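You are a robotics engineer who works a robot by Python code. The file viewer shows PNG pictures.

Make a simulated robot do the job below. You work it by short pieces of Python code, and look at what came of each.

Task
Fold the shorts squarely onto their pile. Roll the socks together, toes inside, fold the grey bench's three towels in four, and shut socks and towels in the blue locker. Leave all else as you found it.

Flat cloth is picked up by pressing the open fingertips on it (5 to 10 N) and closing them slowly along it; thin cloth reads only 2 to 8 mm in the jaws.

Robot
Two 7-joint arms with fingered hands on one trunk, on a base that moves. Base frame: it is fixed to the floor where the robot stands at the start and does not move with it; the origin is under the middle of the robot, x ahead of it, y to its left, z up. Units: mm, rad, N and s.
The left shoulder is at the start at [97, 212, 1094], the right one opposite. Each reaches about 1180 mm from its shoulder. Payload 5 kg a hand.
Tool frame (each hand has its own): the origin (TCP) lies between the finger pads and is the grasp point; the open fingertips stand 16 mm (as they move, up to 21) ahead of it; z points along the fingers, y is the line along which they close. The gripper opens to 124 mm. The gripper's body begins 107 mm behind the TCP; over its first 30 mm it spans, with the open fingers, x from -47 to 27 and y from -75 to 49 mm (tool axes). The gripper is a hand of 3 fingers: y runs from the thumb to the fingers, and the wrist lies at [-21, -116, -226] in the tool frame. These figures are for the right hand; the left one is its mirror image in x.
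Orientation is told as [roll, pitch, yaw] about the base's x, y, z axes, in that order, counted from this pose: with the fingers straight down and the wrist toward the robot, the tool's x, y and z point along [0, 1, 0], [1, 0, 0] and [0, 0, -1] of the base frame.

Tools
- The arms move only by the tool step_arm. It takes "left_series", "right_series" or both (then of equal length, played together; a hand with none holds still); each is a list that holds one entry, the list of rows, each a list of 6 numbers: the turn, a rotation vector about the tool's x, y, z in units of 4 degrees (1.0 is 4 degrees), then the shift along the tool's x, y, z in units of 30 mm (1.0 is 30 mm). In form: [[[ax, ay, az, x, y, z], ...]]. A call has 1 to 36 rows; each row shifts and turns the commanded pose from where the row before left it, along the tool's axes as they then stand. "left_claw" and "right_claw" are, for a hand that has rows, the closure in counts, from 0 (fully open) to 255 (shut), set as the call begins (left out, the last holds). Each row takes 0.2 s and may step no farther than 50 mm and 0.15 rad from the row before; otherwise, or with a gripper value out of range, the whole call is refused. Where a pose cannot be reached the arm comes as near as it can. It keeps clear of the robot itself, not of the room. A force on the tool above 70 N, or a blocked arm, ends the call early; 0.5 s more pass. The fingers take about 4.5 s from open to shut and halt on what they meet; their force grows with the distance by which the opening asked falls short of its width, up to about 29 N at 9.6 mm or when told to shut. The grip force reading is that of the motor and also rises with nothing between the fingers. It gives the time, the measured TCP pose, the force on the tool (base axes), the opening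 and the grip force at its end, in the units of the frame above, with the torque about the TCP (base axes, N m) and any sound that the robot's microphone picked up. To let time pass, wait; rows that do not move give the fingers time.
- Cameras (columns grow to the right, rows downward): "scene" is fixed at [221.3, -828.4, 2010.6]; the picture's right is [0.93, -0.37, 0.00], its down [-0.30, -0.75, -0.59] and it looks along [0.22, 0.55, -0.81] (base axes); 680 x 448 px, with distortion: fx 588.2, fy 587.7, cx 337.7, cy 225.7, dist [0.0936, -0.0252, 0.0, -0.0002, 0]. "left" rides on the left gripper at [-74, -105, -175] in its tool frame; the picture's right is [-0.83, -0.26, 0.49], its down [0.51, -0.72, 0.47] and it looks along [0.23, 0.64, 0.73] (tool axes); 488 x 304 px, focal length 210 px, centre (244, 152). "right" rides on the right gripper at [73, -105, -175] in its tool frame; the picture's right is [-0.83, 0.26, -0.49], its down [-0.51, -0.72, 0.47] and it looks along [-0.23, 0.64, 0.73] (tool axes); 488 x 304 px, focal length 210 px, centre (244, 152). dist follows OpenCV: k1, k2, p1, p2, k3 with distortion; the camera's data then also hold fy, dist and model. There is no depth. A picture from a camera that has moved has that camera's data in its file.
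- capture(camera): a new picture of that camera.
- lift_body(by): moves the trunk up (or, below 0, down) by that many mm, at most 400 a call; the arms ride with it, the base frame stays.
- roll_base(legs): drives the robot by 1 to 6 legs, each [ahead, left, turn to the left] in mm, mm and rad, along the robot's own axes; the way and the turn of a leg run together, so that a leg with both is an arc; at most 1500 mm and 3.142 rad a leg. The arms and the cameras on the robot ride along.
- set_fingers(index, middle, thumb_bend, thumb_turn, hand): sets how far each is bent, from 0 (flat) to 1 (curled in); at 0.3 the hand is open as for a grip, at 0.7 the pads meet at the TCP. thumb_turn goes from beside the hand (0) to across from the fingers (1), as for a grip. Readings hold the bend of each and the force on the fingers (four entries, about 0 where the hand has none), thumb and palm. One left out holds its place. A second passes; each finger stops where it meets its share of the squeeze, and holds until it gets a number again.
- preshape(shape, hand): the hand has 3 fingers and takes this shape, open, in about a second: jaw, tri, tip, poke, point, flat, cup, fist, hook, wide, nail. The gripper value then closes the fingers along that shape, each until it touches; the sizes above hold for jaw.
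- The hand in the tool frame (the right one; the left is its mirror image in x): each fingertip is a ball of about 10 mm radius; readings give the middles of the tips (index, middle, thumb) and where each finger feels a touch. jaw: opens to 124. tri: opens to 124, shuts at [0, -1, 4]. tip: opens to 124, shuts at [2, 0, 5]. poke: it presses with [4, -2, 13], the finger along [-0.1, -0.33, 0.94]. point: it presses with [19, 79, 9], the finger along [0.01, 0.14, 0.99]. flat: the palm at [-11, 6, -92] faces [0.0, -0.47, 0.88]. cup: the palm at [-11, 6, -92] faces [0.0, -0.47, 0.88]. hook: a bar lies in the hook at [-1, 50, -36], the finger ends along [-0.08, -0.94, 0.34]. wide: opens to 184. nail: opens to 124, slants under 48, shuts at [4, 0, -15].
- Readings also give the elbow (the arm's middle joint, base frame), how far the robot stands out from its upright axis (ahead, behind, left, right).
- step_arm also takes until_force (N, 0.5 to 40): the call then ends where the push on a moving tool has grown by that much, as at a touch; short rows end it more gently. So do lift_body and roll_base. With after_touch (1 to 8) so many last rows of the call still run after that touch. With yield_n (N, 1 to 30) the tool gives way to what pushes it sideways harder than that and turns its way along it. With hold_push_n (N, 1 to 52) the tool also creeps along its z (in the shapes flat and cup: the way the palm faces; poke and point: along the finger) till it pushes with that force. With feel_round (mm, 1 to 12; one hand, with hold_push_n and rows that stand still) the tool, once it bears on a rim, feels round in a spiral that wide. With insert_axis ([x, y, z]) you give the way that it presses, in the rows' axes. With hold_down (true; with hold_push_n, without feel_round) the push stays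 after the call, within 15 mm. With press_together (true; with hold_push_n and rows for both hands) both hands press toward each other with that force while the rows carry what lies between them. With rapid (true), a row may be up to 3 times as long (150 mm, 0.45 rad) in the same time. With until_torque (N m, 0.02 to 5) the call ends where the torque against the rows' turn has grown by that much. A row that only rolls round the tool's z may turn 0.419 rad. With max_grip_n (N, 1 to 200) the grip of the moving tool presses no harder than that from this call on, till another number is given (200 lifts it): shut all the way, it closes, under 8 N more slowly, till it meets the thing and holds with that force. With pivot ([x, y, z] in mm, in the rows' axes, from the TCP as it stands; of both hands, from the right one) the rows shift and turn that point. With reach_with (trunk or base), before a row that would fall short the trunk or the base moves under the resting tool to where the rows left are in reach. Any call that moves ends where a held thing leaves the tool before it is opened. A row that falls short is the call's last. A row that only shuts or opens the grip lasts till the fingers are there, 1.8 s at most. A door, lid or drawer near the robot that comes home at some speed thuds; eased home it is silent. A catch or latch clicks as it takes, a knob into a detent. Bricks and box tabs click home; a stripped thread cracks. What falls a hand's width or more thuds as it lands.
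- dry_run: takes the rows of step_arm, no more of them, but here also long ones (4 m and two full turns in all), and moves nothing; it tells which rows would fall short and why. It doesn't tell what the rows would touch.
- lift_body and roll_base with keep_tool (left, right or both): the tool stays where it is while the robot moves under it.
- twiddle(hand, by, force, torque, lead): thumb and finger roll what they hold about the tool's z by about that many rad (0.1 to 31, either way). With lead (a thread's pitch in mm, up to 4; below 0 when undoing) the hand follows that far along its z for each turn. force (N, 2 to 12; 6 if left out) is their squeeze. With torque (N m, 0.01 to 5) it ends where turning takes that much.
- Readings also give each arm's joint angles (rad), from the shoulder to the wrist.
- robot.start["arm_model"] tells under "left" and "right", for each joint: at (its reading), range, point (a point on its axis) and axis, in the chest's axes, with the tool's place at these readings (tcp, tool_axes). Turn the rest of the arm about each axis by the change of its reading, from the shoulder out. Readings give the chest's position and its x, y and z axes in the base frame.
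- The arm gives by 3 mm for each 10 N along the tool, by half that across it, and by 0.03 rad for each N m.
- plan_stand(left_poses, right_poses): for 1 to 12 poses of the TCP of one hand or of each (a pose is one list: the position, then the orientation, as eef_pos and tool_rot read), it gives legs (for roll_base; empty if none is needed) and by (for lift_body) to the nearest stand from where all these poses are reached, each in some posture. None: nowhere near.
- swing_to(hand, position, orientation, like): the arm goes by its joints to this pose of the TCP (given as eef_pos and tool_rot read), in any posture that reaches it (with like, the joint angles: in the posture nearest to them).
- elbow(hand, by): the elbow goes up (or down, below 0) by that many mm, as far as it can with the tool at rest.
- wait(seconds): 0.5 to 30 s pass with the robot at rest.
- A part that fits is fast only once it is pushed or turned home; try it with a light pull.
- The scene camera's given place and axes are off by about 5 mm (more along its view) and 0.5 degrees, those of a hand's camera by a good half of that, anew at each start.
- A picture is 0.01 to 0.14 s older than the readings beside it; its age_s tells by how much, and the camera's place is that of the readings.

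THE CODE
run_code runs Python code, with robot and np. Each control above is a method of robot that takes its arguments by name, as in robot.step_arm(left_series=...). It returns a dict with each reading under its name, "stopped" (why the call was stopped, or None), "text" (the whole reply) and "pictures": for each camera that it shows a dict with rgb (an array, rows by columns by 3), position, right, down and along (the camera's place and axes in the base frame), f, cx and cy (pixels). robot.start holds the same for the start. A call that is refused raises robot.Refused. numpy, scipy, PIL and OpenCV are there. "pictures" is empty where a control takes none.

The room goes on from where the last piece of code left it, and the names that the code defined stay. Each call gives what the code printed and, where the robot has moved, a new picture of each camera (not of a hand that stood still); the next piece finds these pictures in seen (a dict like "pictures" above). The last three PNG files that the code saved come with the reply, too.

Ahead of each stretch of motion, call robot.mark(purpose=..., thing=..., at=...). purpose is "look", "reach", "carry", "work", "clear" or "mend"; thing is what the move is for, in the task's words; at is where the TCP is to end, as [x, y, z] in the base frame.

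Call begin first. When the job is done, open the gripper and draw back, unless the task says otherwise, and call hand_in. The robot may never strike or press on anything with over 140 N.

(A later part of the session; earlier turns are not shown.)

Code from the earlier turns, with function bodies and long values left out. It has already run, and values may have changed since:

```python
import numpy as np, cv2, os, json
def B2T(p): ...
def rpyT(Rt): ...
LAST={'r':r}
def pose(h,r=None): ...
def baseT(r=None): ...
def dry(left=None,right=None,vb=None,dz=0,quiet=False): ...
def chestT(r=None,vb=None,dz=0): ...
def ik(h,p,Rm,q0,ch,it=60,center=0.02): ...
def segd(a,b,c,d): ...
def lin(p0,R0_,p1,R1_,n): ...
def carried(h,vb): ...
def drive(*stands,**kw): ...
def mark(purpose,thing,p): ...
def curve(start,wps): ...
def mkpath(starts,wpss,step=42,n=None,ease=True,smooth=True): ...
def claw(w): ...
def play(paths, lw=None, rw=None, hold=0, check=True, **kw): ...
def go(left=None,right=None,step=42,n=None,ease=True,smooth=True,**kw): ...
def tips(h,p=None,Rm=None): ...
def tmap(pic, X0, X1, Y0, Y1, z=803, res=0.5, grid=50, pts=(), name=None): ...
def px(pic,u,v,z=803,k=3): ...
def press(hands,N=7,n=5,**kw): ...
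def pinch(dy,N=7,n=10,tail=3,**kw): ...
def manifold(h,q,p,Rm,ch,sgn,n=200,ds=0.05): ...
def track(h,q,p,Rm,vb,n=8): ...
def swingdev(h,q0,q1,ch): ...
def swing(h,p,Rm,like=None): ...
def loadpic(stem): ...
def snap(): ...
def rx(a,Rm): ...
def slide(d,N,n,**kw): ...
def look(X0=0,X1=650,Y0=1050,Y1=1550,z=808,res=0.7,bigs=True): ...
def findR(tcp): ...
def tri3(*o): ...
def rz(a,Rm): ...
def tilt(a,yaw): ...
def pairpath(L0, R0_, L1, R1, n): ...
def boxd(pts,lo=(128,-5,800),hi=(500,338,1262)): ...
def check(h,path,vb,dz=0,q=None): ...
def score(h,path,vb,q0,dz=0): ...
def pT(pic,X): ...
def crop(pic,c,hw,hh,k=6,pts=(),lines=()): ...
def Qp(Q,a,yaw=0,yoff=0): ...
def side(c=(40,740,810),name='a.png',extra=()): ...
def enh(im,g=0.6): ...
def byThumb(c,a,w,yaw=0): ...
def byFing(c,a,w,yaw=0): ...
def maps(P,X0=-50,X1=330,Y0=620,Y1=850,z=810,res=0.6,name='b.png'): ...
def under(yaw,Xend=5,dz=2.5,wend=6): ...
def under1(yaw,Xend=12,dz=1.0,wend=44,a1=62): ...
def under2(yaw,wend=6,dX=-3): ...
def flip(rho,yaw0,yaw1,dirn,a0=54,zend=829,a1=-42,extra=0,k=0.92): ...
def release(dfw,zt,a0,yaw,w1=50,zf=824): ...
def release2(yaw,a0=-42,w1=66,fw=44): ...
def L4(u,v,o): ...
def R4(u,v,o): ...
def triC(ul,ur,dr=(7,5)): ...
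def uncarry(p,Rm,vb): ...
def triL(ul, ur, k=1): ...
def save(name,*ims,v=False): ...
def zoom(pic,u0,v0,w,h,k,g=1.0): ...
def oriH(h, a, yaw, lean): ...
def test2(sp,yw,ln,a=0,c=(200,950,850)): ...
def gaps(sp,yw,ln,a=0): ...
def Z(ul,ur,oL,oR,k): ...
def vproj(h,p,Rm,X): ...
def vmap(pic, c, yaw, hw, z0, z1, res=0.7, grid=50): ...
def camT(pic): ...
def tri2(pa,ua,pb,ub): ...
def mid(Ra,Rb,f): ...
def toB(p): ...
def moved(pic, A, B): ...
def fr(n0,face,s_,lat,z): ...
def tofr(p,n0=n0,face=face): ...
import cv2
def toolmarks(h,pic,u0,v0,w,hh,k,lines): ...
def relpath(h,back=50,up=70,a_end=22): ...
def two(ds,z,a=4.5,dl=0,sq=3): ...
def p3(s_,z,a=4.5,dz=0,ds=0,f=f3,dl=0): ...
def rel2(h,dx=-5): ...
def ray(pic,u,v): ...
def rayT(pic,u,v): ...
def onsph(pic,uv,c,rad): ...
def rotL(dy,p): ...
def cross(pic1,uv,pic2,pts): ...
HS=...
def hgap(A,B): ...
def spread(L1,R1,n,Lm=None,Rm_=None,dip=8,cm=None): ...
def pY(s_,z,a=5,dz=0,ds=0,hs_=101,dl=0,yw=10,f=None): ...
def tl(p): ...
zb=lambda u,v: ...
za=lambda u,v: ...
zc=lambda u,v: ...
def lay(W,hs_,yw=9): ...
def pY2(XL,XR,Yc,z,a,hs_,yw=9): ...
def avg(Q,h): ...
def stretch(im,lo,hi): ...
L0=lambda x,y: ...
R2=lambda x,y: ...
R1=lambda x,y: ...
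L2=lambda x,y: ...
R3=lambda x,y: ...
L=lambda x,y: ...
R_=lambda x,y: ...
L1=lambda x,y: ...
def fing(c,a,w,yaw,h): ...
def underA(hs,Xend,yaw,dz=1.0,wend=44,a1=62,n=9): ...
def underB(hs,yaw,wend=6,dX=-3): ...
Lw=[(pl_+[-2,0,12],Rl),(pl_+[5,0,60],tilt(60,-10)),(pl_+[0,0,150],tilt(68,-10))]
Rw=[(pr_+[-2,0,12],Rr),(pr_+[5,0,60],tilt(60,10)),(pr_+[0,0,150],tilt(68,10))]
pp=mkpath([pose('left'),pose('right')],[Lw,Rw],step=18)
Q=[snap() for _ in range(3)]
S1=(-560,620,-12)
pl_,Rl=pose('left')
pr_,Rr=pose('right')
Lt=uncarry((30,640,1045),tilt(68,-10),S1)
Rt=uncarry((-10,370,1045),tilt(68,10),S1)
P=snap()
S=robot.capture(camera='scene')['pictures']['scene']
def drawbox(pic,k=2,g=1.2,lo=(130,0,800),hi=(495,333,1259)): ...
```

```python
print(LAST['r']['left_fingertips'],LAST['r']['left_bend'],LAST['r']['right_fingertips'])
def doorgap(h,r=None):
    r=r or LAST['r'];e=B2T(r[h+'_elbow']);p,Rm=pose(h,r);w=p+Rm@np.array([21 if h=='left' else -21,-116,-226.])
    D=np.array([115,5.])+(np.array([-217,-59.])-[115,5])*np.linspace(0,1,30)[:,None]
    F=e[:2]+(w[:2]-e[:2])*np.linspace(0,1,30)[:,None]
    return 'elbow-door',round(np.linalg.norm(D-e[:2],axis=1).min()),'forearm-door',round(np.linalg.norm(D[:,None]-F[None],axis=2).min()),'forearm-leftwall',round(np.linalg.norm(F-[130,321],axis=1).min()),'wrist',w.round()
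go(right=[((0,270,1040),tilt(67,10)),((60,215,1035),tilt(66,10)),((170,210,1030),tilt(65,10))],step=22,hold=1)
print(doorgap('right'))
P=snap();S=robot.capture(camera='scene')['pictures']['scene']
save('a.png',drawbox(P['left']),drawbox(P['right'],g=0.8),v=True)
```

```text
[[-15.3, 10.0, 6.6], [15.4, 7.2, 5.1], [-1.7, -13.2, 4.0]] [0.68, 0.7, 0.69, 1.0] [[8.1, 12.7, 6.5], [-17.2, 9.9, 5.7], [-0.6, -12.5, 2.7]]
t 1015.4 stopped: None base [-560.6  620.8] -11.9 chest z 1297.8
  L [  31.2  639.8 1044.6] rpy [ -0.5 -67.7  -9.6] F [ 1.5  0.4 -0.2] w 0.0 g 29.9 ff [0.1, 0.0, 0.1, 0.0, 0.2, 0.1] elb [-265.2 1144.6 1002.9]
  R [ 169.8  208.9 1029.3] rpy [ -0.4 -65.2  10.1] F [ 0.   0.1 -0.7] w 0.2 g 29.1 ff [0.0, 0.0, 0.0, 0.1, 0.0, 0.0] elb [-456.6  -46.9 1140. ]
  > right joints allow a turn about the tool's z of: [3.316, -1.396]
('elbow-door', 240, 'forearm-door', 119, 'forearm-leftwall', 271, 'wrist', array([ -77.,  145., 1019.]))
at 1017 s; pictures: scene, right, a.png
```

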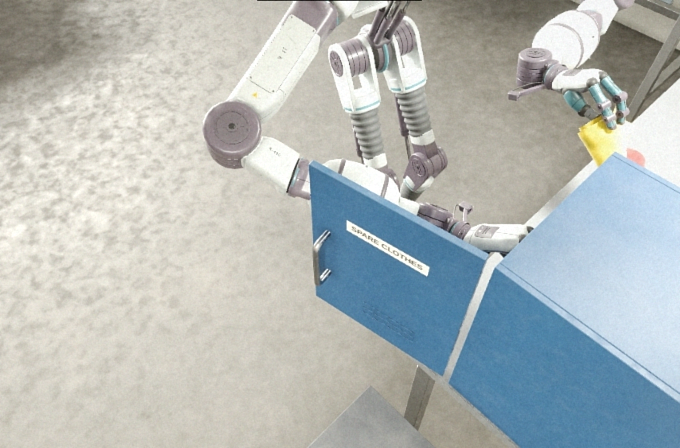

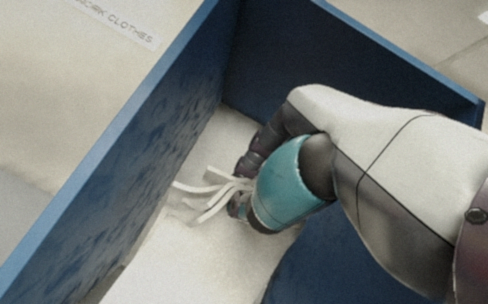

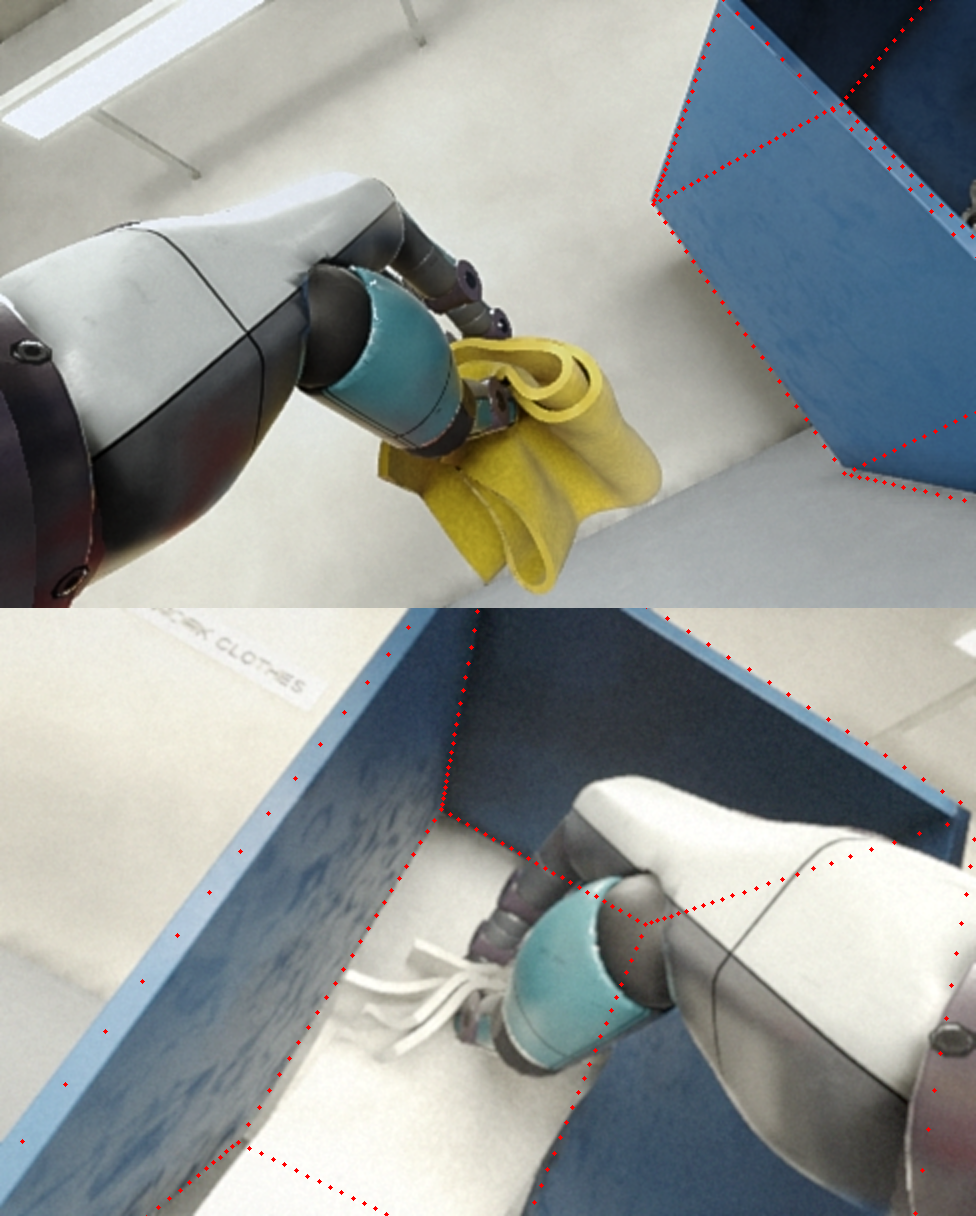

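```python
def predict(h,path,center=0.0,q=None,vb=None):
    ch=chestT(vb=vb);q=np.array(LAST['r'][h+'_joint angles'] if q is None else q)
    D=np.array([115,5.])+(np.array([-217,-59.])-[115,5])*np.linspace(0,1,30)[:,None]
    for p,Rm in path:
        q,e,er,pts=ik(h,np.array(p,float),Rm,q,ch,center=center);el,w=pts[3],pts[5]
        F=el[:2]+(w[:2]-el[:2])*np.linspace(0,1,30)[:,None]
        a=np.array(p)+(HS[:,:3]*([-1,1,1] if h=='left' else [1,1,1]))@Rm.T;ins=a[:,0]+HS[:,3]>130
        side=(round((a[ins,1]-HS[ins,3]).min()-12),round(321-(a[ins,1]+HS[ins,3]).max()),round((a[ins,2]-HS[ins,3]).min()-810)) if ins.any() else None
        print(np.array(p).round(),np.round(q,2).tolist(),'err',round(e),'elb',el.round(),'door',round(np.linalg.norm(D[:,None]-F[None],axis=2).min()),'Lwall',round(np.linalg.norm(F-[130,321],axis=1).min()),'hand R/L/floor',side)
Rin=[((280,225,1020),tilt(64,10)),((385,236,1002),tilt(62,10)),((372,238,960),tilt(58,10)),((335,238,900),tilt(50,10)),((303,238,843),tilt(40,10))]
predict('right',Rin);print();predict('right',Rin,center=0.02)
# where is the packet's tip?
print(rayT(P['right'],100,304))
```

```text
[ 280  225 1020] [1.31, 0.91, -1.24, 1.62, -1.29, -0.47, 2.46] err 0 elb [-367.   -5. 1106.] door 107 Lwall 187 hand R/L/floor (139, 71, 168)
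[ 385  236 1002] [1.4, 0.7, -1.25, 1.29, -1.47, -0.37, 2.65] err 0 elb [-279.   54. 1093.] door 126 Lwall 150 hand R/L/floor (104, 25, 141)
[372 238 960] [1.37, 0.71, -1.26, 1.3, -1.4, -0.34, 2.58] err 0 elb [-287.   54. 1084.] door 128 Lwall 148 hand R/L/floor (106, 23, 116)
[335 238 900] [1.34, 0.75, -1.3, 1.37, -1.13, -0.3, 2.32] err 0 elb [-309.   41. 1080.] door 123 Lwall 151 hand R/L/floor (107, 24, 67)
[303 238 843] [1.43, 0.79, -1.5, 1.4, -0.75, -0.3, 2.08] err 0 elb [-306.   27. 1109.] door 113 Lwall 154 hand R/L/floor (110, 54, 9)

[ 280  225 1020] [1.17, 0.87, -1.03, 1.62, -1.32, -0.37, 2.4] err 0 elb [-379.    9. 1067.] door 120 Lwall 187 hand R/L/floor (139, 71, 168)
[ 385  236 1002] [1.3, 0.67, -1.07, 1.29, -1.56, -0.28, 2.63] err 0 elb [-288.   67. 1062.] door 140 Lwall 150 hand R/L/floor (104, 25, 141)
[372 238 960] [1.21, 0.65, -0.98, 1.3, -1.53, -0.2, 2.52] err 0 elb [-302.   77. 1033.] door 152 Lwall 148 hand R/L/floor (106, 23, 116)
[335 238 900] [1.15, 0.68, -0.96, 1.37, -0.92, -0.15, 1.91] err 0 elb [-330.   68. 1020.] door 150 Lwall 151 hand R/L/floor (107, 24, 67)
[303 238 843] [1.28, 0.77, -1.25, 1.4, -0.53, -0.23, 1.7] err 0 elb [-326.   38. 1066.] door 127 Lwall 154 hand R/L/floor (110, 54, 9)
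(array([ -43.1,  246.8, 1007.1]), array([ 0.9,  0.1, -0.5]))
at 1017 s; pictures: none, as the robot has not moved
```

```python
Rin=[((280,225,1020),tilt(64,10)),((385,236,1000),tilt(62,10))]
Rdn=[((380,237,974),tilt(60,10)),((358,238,948),tilt(56,10)),((312,238,895),tilt(48,10)),((304,238,862),tilt(43,10))]
p1=mkpath([pose('right')],[Rin],step=24)[0];p2=mkpath([(np.array(Rin[-1][0],float),Rin[-1][1])],[Rdn],step=15)[0]
play({'right':p1+p2},hold=1)
print(doorgap('right'))
P=snap()
save('a.png',drawbox(P['right'],g=0.9,lo=(130,12,810),hi=(488,321,1247)))
```

```text
t 1023.5 stopped: None base [-560.6  620.8] -11.9 chest z 1298.8
  L [  31.2  639.9 1044.5] rpy [ -0.5 -67.7  -9.5] F [1.1 0.4 0.1] w 0.0 g 28.2 ff [0.0, 0.0, 0.0, 0.0, 0.0, 0.0] elb [-265.1 1144.6 1003.8]
  R [303. 240. 862.] rpy [  0.5 -42.8  10. ] F [-0.1  0.2  0.1] w 0.0 g 29.7 ff [0.0, 0.1, 0.0, 0.0, 0.0, 0.0] elb [-309.7   23.2 1113.1]
  > right joints allow a turn about the tool's z of: [4.538, -0.175]
('elbow-door', 124, 'forearm-door', 111, 'forearm-leftwall', 156, 'wrist', array([ 72., 176., 949.]))
at 1024 s; pictures: scene, right, a.png
```

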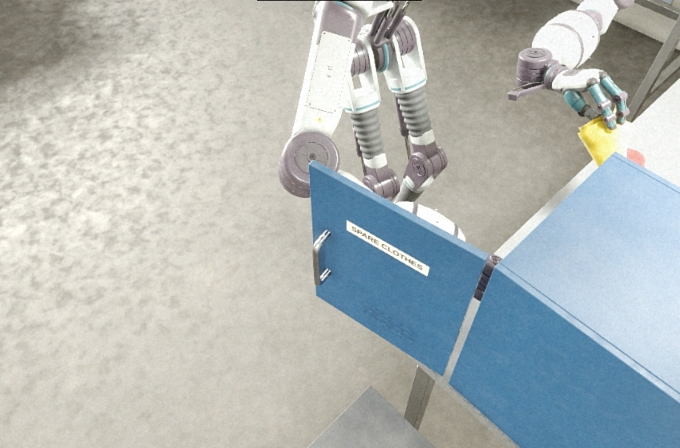

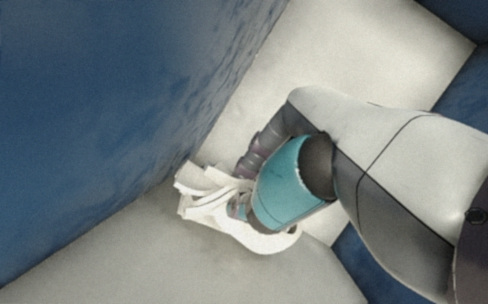

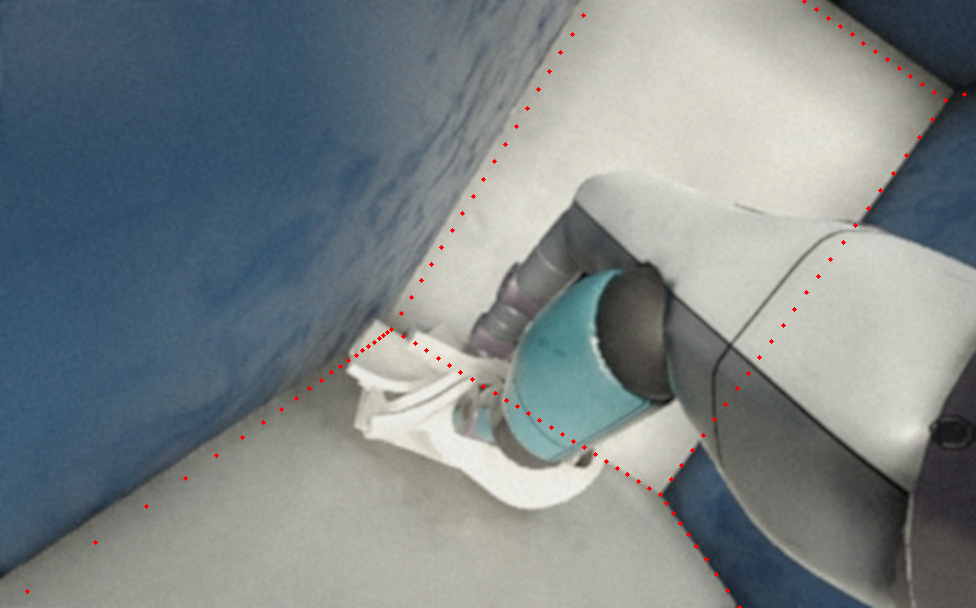

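```python
Q=[snap() for _ in range(3)]
P={h:avg(Q,h) for h in('left','right')}
save('a.png',stretch(zoom(P['right'],160,140,170,130,7),110,255))
for uv in ((265,253),(230,233),(183,219),(300,232),(190,161),(175,186),(331,247),(0,288),(120,205)):
    print(uv,[px(P['right'],*uv,z,1).round().tolist() for z in (811,830,850)])
```

```text
(265, 253) [[321.0, 182.0, 811.0], [282.0, 199.0, 830.0], [240.0, 216.0, 850.0]]
(230, 233) [[319.0, 229.0, 811.0], [280.0, 237.0, 830.0], [239.0, 246.0, 850.0]]
(183, 219) [[293.0, 281.0, 811.0], [259.0, 280.0, 830.0], [223.0, 279.0, 850.0]]
(300, 232) [[465.0, 90.0, 811.0], [400.0, 123.0, 830.0], [333.0, 157.0, 850.0]]
(190, 161) [[484.0, 332.0, 811.0], [417.0, 323.0, 830.0], [345.0, 312.0, 850.0]]
(175, 186) [[351.0, 313.0, 811.0], [307.0, 307.0, 830.0], [260.0, 300.0, 850.0]]
(331, 247) [[489.0, 9.0, 811.0], [420.0, 56.0, 830.0], [348.0, 105.0, 850.0]]
(0, 288) [[174.0, 327.0, 811.0], [160.0, 318.0, 830.0], [146.0, 309.0, 850.0]]
(120, 205) [[262.0, 330.0, 811.0], [233.0, 321.0, 830.0], [202.0, 311.0, 850.0]]
at 1024 s; pictures: a.png
```

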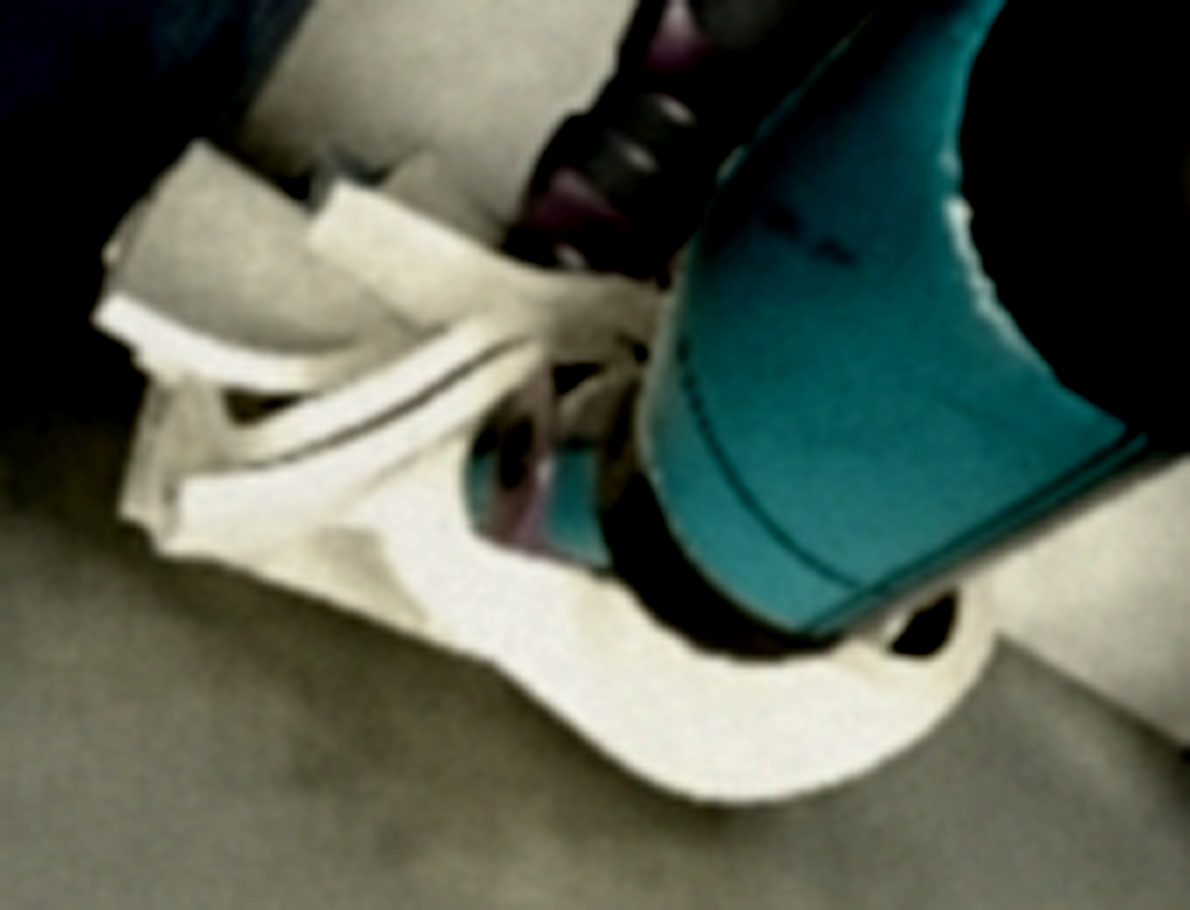

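```python
go(right=[((290,241,848),tilt(46,10)),((284,242,839),tilt(48,10))],n=4,hold=1)
Pa=snap()
go(right=[((318,245,839),tilt(48,10))],n=6,hold=1)
P=snap()
save('a.png',stretch(zoom(Pa['right'],160,140,170,130,5),110,255),stretch(zoom(P['right'],160,140,170,130,5),110,255))
```

```text
t 1025.3 stopped: None base [-560.5  620.8] -11.9 chest z 1298.9
  L [  31.3  640.  1044.7] rpy [ -0.5 -67.7  -9.5] F [1.3 0.5 0.1] w 0.0 g 28.8 ff [0.0, 0.0, 0.1, 0.0, 0.1, 0.1] elb [-265.1 1144.6 1003.8]
  R [283.6 241.3 839.8] rpy [ -0.3 -47.7  10.2] F [-0.2  0.2  1.6] w 0.2 g 29.3 ff [0.0, 0.0, 0.0, 0.1, 0.1, 0.1] elb [-337.4   29.3 1069.9]
  > right joints allow a turn about the tool's z of: [5.061, -1.222]
t 1026.9 stopped: None base [-560.5  620.8] -11.9 chest z 1298.6
  L [  31.2  639.9 1044.6] rpy [ -0.5 -67.7  -9.5] F [1.3 0.5 0.1] w 0.0 g 29.1 ff [0.0, 0.0, 0.0, 0.0, 0.0, 0.0] elb [-265.1 1144.6 1003.8]
  R [317.7 245.  838.4] rpy [  0.1 -48.1   9.9] F [-0.5  0.   1.2] w 0.2 g 29.0 ff [0.1, 0.1, 0.1, 0.0, 0.1, 0.1] elb [-311.6   50.  1063. ]
  > right joints allow a turn about the tool's z of: [4.887, -0.349]
at 1027 s; pictures: scene, right, a.png
```

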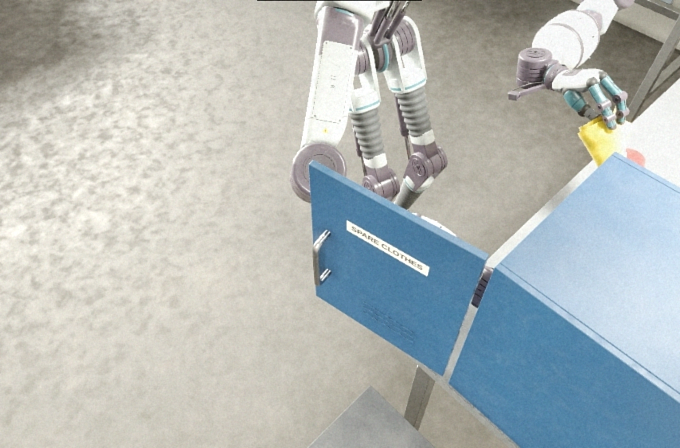

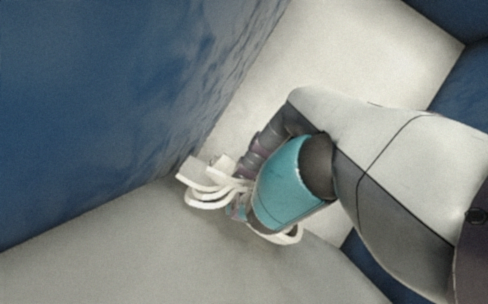

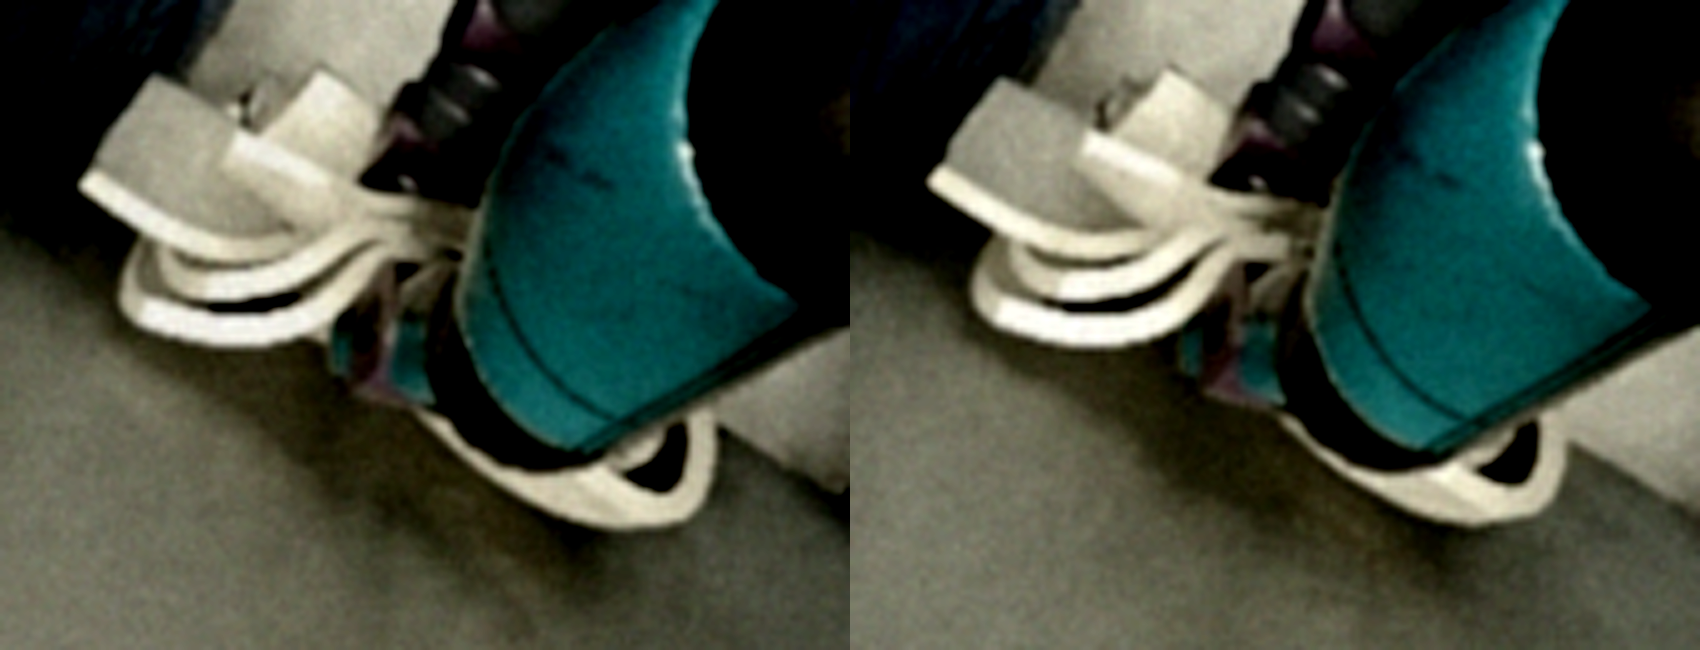

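```python
import inspect
S=snap();sc=robot.capture(camera='scene')['pictures']['scene']
save('a.png',zoom(S['right'],0,0,488,304,3,1.3))
save('b.png',zoom(sc,0,0,680,448,2,1.0))
save('c.png',zoom(S['left'],0,0,488,304,2,1.0))
print(pose('right'),pose('left'),baseT())
```

```text
(array([317.7, 245. , 838.4]), array([[-0.2,  0.7,  0.7],
       [ 1. ,  0.1,  0.1],
       [ 0. ,  0.7, -0.7]])) (array([  31.2,  639.9, 1044.6]), array([[ 0.2,  0.4,  0.9],
       [ 1. , -0.1, -0.2],
       [-0. ,  0.9, -0.4]])) [-560.5  620.8  -11.9]
at 1027 s; pictures: a.png, b.png, c.png
```

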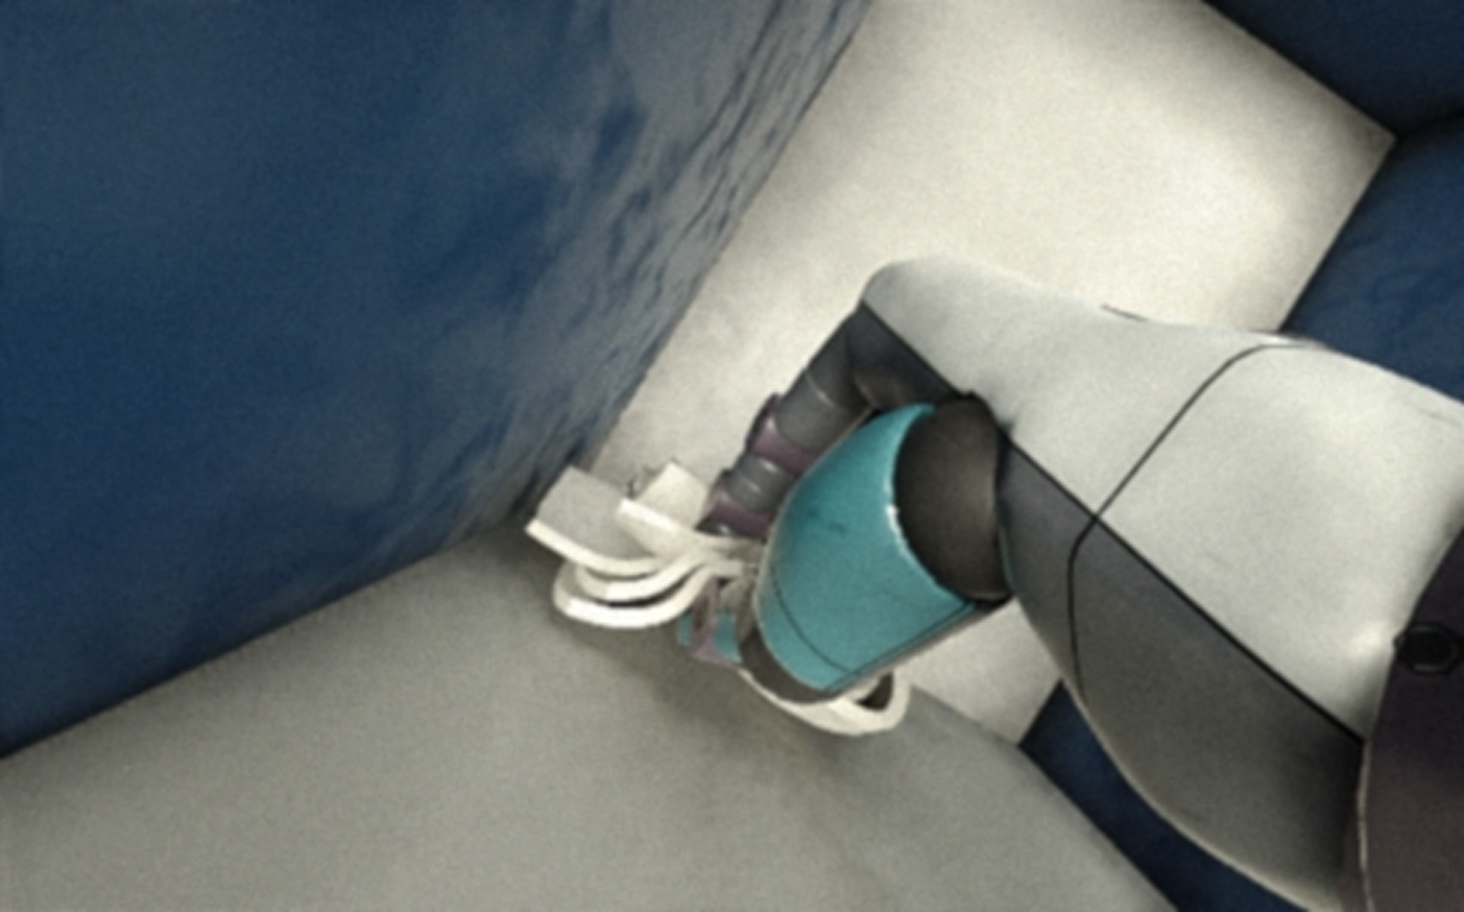

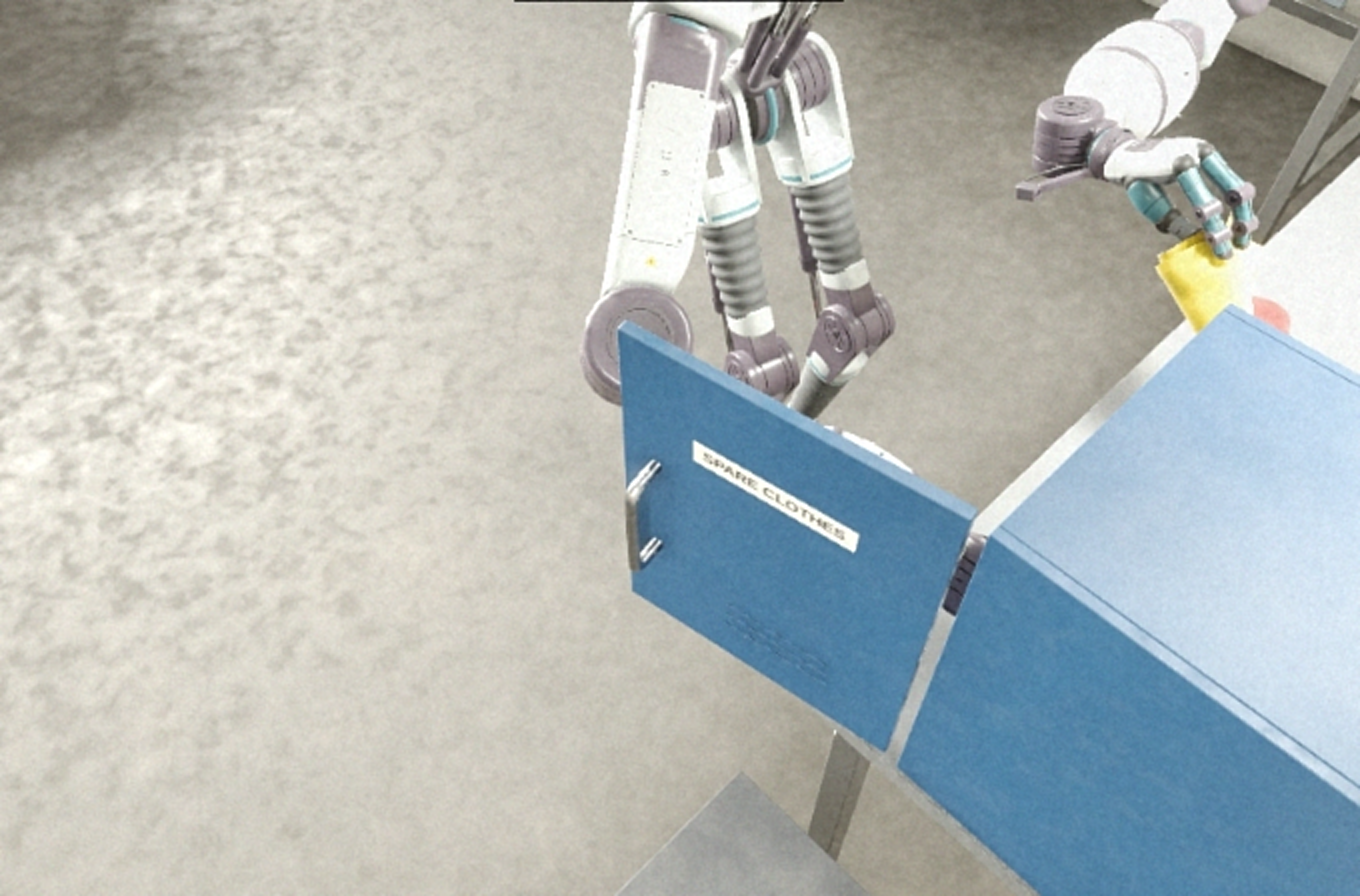

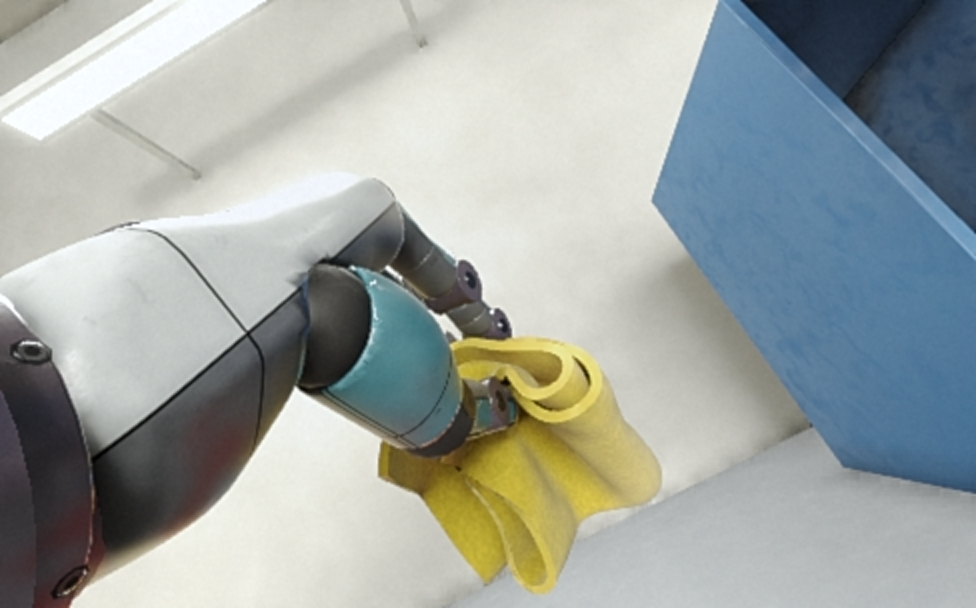

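```python
p,Rm=pose('right')
print(tips('right'))
rel=[(p+[0,0,0.7],Rm),(p+[0,0,2],tilt(46,10)),(p+[-1,0,3.5],tilt(44,10)),(p+[-3,0,4.5],tilt(41,10)),(p+[-8,-1,5.5],tilt(38,10)),(p+[-17,-3,8],tilt(36,10)),(p+[-29,-5,12],tilt(35,10)),(p+[-43,-7,18],tilt(35,10)),(p+[-58,-9,28],tilt(35,10)),(p+[-75,-11,45],tilt(35,10)),(p+[-92,-13,70],tilt(35,10)),(p+[-105,-15,90],tilt(35,10))]
predict('right',rel)
print(doorgap('right'))
```

```text
[[328.2 255.1 843.2]
 [329.8 231.1 842.7]
 [312.1 244.2 826.8]]
[318. 245. 839.] [1.29, 0.73, -1.35, 1.32, -1.24, -0.34, 2.44] err 0 elb [-312.   50. 1063.] door 133 Lwall 148 hand R/L/floor (115, 49, 6)
[318. 245. 840.] [1.32, 0.74, -1.37, 1.34, -1.12, -0.32, 2.34] err 0 elb [-308.   46. 1073.] door 129 Lwall 147 hand R/L/floor (115, 17, 7)
[317. 245. 842.] [1.36, 0.75, -1.42, 1.35, -0.99, -0.31, 2.25] err 0 elb [-304.   42. 1085.] door 124 Lwall 146 hand R/L/floor (116, 16, 8)
[315. 245. 843.] [1.44, 0.76, -1.51, 1.37, -0.82, -0.31, 2.15] err 0 elb [-295.   36. 1107.] door 117 Lwall 145 hand R/L/floor (116, 16, 9)
[310. 244. 844.] [1.51, 0.77, -1.62, 1.39, -0.67, -0.32, 2.07] err 0 elb [-288.   30. 1131.] door 109 Lwall 145 hand R/L/floor (116, 16, 10)
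[301. 242. 846.] [1.57, 0.79, -1.69, 1.42, -0.57, -0.33, 2.03] err 0 elb [-286.   23. 1150.] door 103 Lwall 147 hand R/L/floor (115, 49, 13)
[289. 240. 850.] [1.61, 0.81, -1.74, 1.47, -0.52, -0.34, 2.0] err 0 elb [-291.   15. 1163.] door 98 Lwall 153 hand R/L/floor (131, 51, 17)
[275. 238. 856.] [1.62, 0.84, -1.75, 1.51, -0.51, -0.36, 1.99] err 0 elb [-302.    6. 1170.] door 96 Lwall 160 hand R/L/floor (129, 53, 23)
[260. 236. 866.] [1.64, 0.88, -1.77, 1.57, -0.49, -0.38, 1.97] err 0 elb [-313.   -3. 1179.] door 93 Lwall 169 hand R/L/floor (127, 55, 33)
[243. 234. 883.] [1.68, 0.92, -1.8, 1.64, -0.45, -0.4, 1.95] err 0 elb [-326.  -15. 1194.] door 91 Lwall 180 hand R/L/floor (154, 57, 50)
[226. 232. 908.] [1.73, 0.96, -1.84, 1.71, -0.39, -0.41, 1.91] err 0 elb [-340.  -26. 1214.] door 90 Lwall 192 hand R/L/floor (152, 59, 75)
[213. 230. 928.] [1.78, 1.0, -1.86, 1.77, -0.34, -0.43, 1.88] err 0 elb [-352.  -34. 1230.] door 90 Lwall 202 hand R/L/floor (150, 61, 95)
('elbow-door', 144, 'forearm-door', 134, 'forearm-leftwall', 148, 'wrist', array([ 79., 182., 903.]))
at 1027 s; pictures: none, as the robot has not moved
```

```python
p,Rm=pose('right')
rel=[(p+[0,0,0.7],Rm),(p+[0,0,2],tilt(46,10)),(p+[-1,0,3.5],tilt(44,10)),(p+[-2,0,4.5],tilt(42.5,10)),(p+[-6,-1,5.5],tilt(42,10)),(p+[-15,-2,8],tilt(42,10)),(p+[-27,-4,12],tilt(42,10)),(p+[-42,-6,18],tilt(42,10)),(p+[-59,-7,28],tilt(43,9)),(p+[-80,-7,45],tilt(44,7)),(p+[-105,-5,68],tilt(45,4)),(p+[-128,-2,90],tilt(46,1)),(p+[-143,0,102],tilt(46,-1)),(p+[-150,1,107],tilt(46,-2))]
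predict('right',rel)
print(dry(right=rel))
```

```text
[318. 245. 839.] [1.29, 0.73, -1.35, 1.32, -1.24, -0.34, 2.44] err 0 elb [-312.   50. 1063.] door 133 Lwall 148 hand R/L/floor (115, 49, 6)
[318. 245. 840.] [1.32, 0.74, -1.37, 1.34, -1.12, -0.32, 2.34] err 0 elb [-308.   46. 1073.] door 129 Lwall 147 hand R/L/floor (115, 17, 7)
[317. 245. 842.] [1.36, 0.75, -1.42, 1.35, -0.99, -0.31, 2.25] err 0 elb [-304.   42. 1085.] door 124 Lwall 146 hand R/L/floor (116, 16, 8)
[316. 245. 843.] [1.4, 0.75, -1.47, 1.36, -0.9, -0.31, 2.2] err 0 elb [-299.   38. 1097.] door 120 Lwall 145 hand R/L/floor (116, 16, 9)
[312. 244. 844.] [1.41, 0.76, -1.49, 1.38, -0.87, -0.31, 2.18] err 0 elb [-301.   35. 1102.] door 117 Lwall 147 hand R/L/floor (115, 48, 10)
[303. 243. 846.] [1.42, 0.79, -1.5, 1.41, -0.85, -0.33, 2.17] err 0 elb [-307.   28. 1106.] door 115 Lwall 151 hand R/L/floor (132, 49, 13)
[291. 241. 850.] [1.42, 0.81, -1.51, 1.45, -0.83, -0.34, 2.15] err 0 elb [-316.   20. 1111.] door 111 Lwall 158 hand R/L/floor (130, 51, 17)
[276. 239. 856.] [1.43, 0.85, -1.53, 1.5, -0.81, -0.36, 2.13] err 0 elb [-327.   10. 1119.] door 108 Lwall 167 hand R/L/floor (128, 53, 23)
[259. 238. 866.] [1.43, 0.88, -1.54, 1.57, -0.79, -0.42, 2.11] err 0 elb [-340.    0. 1124.] door 108 Lwall 175 hand R/L/floor (158, 55, 33)
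[238. 238. 883.] [1.44, 0.93, -1.56, 1.66, -0.73, -0.5, 2.06] err 0 elb [-355.  -11. 1136.] door 109 Lwall 185 hand R/L/floor (162, 55, 50)
[213. 240. 906.] [1.46, 0.98, -1.59, 1.78, -0.65, -0.61, 1.99] err 0 elb [-371.  -23. 1149.] door 114 Lwall 197 hand R/L/floor (174, 54, 73)
[190. 243. 928.] [1.47, 1.01, -1.6, 1.88, -0.59, -0.72, 1.94] err 0 elb [-384.  -31. 1158.] door 122 Lwall 210 hand R/L/floor (182, 49, 95)
[175. 245. 940.] [1.48, 1.04, -1.6, 1.94, -0.55, -0.78, 1.89] err 0 elb [-391.  -36. 1164.] door 128 Lwall 219 hand R/L/floor (196, 45, 107)
[168. 246. 945.] [1.48, 1.04, -1.6, 1.97, -0.53, -0.82, 1.88] err 0 elb [-394.  -37. 1166.] door 131 Lwall 224 hand R/L/floor (197, 44, 112)
every row is in reach
every row is in reach
at 1027 s; pictures: scene
```

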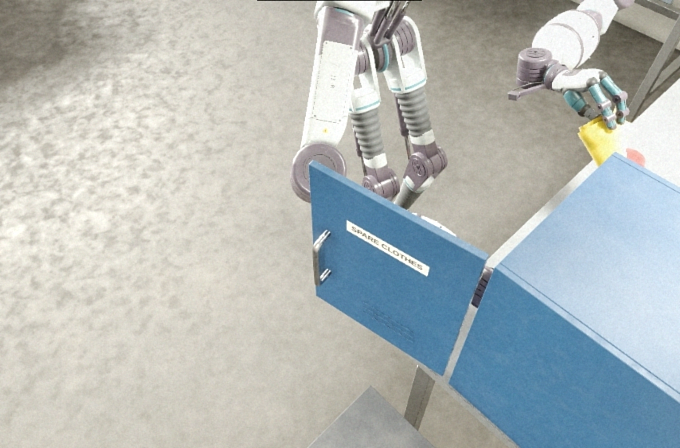

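```python
mark('clear','white towel',rel[-1][0])
r=play({'right':rel},rw=32)
print(doorgap('right'))
Q=[snap() for _ in range(3)];pr=avg(Q,'right')
save('a.png',zoom(pr,0,0,488,304,3,1.2))
save('b.png',tmap(pr,120,520,-10,350,z=818,res=0.5))
```

```text
t 1030.8 stopped: None base [-560.5  620.8] -11.9 chest z 1299.1
  L [  31.3  639.9 1044.6] rpy [ -0.5 -67.7  -9.5] F [1.4 0.5 0. ] w 0.0 g 28.9 ff [0.0, 0.1, 0.0, 0.0, 0.1, 0.1] elb [-265.  1144.7 1004.8]
  R [167.3 246.  944.6] rpy [  0.2 -46.   -2.3] F [ 0.6  0.4 -0.2] w 30.8 g 0.0 ff [0.1, 0.1, 0.0, 0.0, 0.0, 0.1] elb [-396.3  -37.3 1161.2]
  > right joints allow a turn about the tool's z of: [2.443, -5.236]
('elbow-door', 181, 'forearm-door', 133, 'forearm-leftwall', 224, 'wrist', array([ -77.,  234., 1018.]))
at 1031 s; pictures: scene, right, a.png, b.png
```

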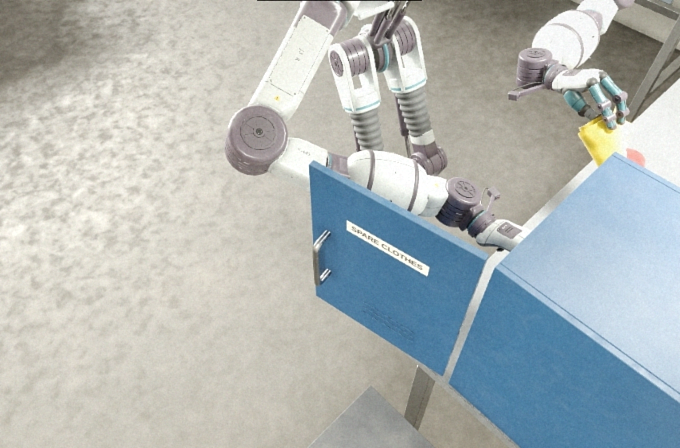

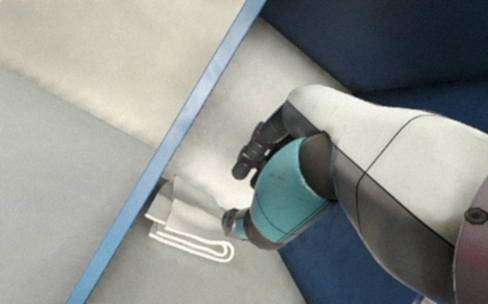

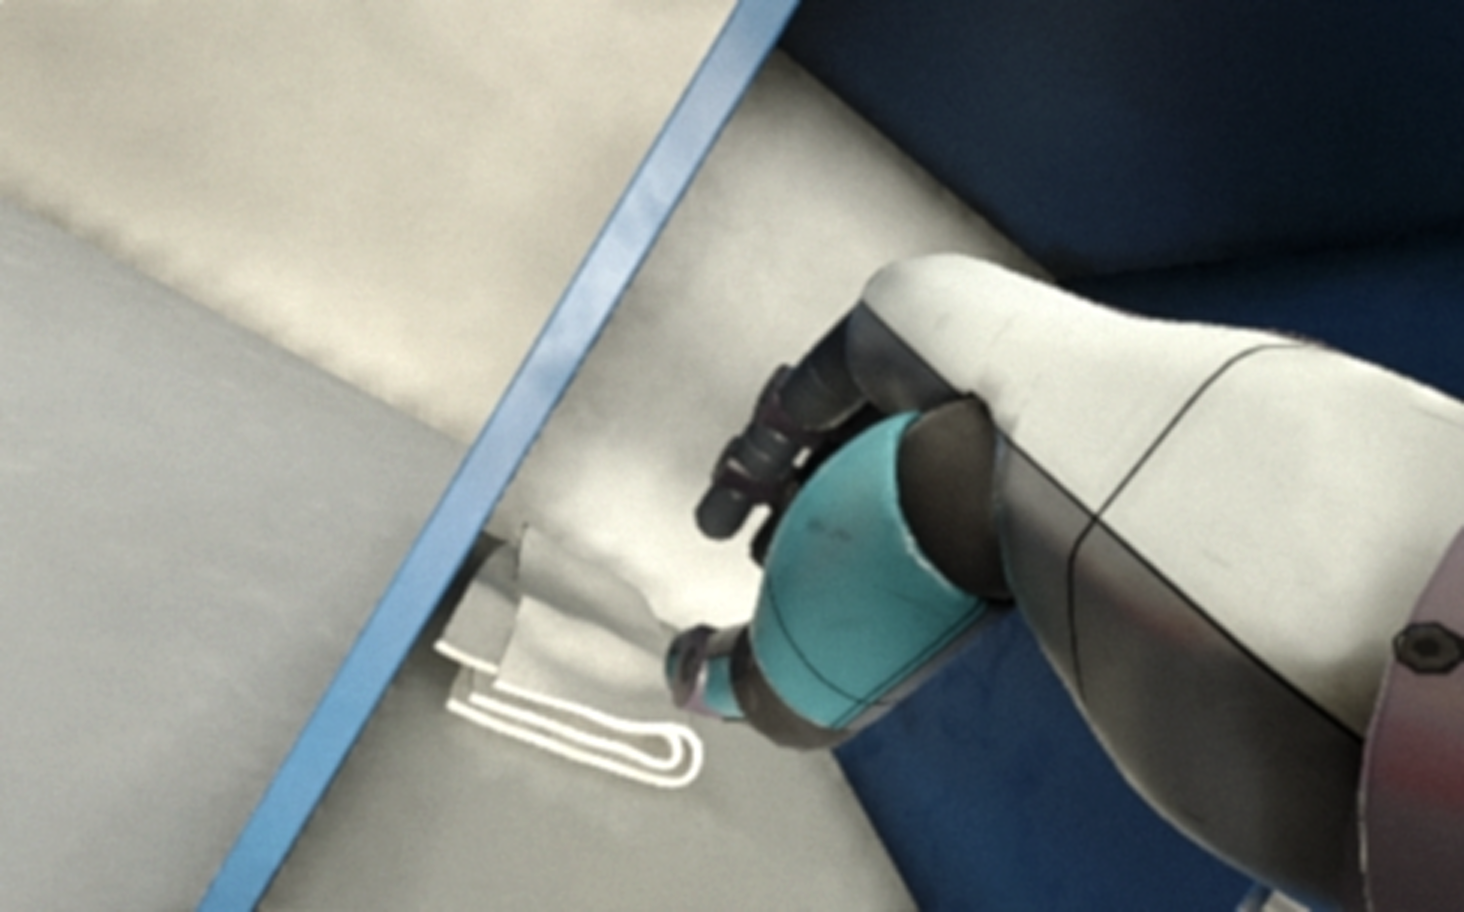

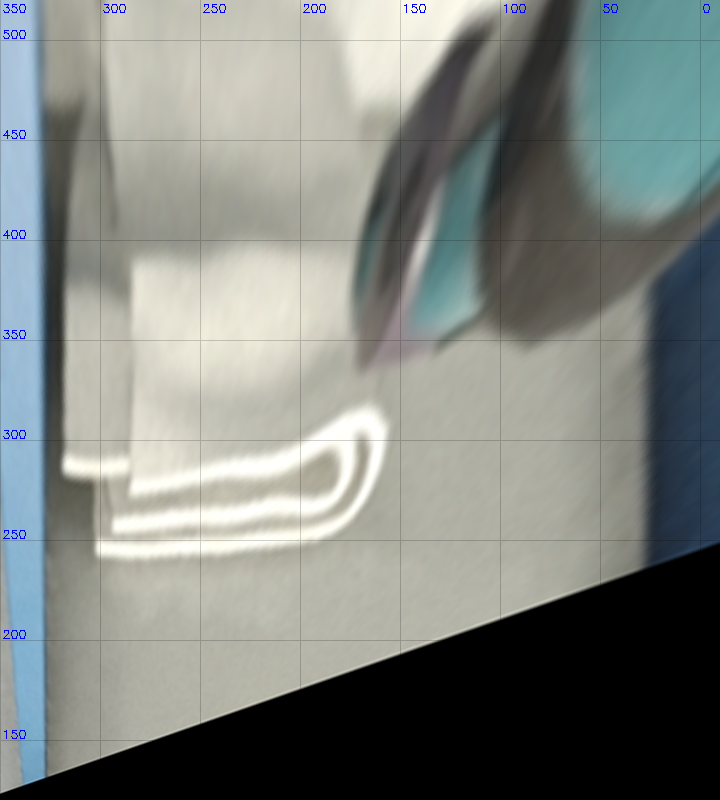

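```python
print(B2T(pr['position']))
save('a.png',stretch(zoom(pr,130,160,130,115,9,1.0),60,255))
for nm,(u,v) in dict(farTop=(525,528),ridge=(521,595),frontTop=(497,685),frontBot=(448,707),front2=(472,697),front3=(436,648),foldR=(700,755),farR=(660,615),wall=(485,530)).items():
    print(nm,[px(pr,u-1,v-1,z,3).round().tolist() for z in (812,822,832,842,852,862)])
```

```text
[-28.9 326.7 990.4]
farTop [[539.0, 298.0, 812.0], [507.0, 299.0, 822.0], [476.0, 301.0, 832.0], [444.0, 303.0, 842.0], [412.0, 304.0, 852.0], [380.0, 306.0, 862.0]]
ridge [[402.0, 284.0, 812.0], [378.0, 286.0, 822.0], [354.0, 289.0, 832.0], [329.0, 291.0, 842.0], [305.0, 293.0, 852.0], [281.0, 296.0, 862.0]]
frontTop [[286.0, 282.0, 812.0], [268.0, 284.0, 822.0], [250.0, 287.0, 832.0], [233.0, 289.0, 842.0], [215.0, 292.0, 852.0], [198.0, 294.0, 862.0]]
frontBot [[253.0, 300.0, 812.0], [237.0, 302.0, 822.0], [221.0, 303.0, 832.0], [205.0, 305.0, 842.0], [190.0, 306.0, 852.0], [174.0, 308.0, 862.0]]
front2 [[267.0, 292.0, 812.0], [251.0, 294.0, 822.0], [234.0, 296.0, 832.0], [218.0, 298.0, 842.0], [201.0, 300.0, 852.0], [184.0, 302.0, 862.0]]
front3 [[295.0, 317.0, 812.0], [277.0, 318.0, 822.0], [258.0, 318.0, 832.0], [240.0, 319.0, 842.0], [222.0, 319.0, 852.0], [204.0, 320.0, 862.0]]
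foldR [[304.0, 154.0, 812.0], [285.0, 164.0, 822.0], [267.0, 174.0, 832.0], [248.0, 183.0, 842.0], [229.0, 193.0, 852.0], [211.0, 203.0, 862.0]]
farR [[494.0, 162.0, 812.0], [465.0, 171.0, 822.0], [435.0, 180.0, 832.0], [406.0, 189.0, 842.0], [377.0, 199.0, 852.0], [348.0, 208.0, 862.0]]
wall [[487.0, 327.0, 812.0], [458.0, 327.0, 822.0], [429.0, 327.0, 832.0], [400.0, 327.0, 842.0], [372.0, 327.0, 852.0], [343.0, 327.0, 862.0]]
at 1031 s; pictures: a.png
```

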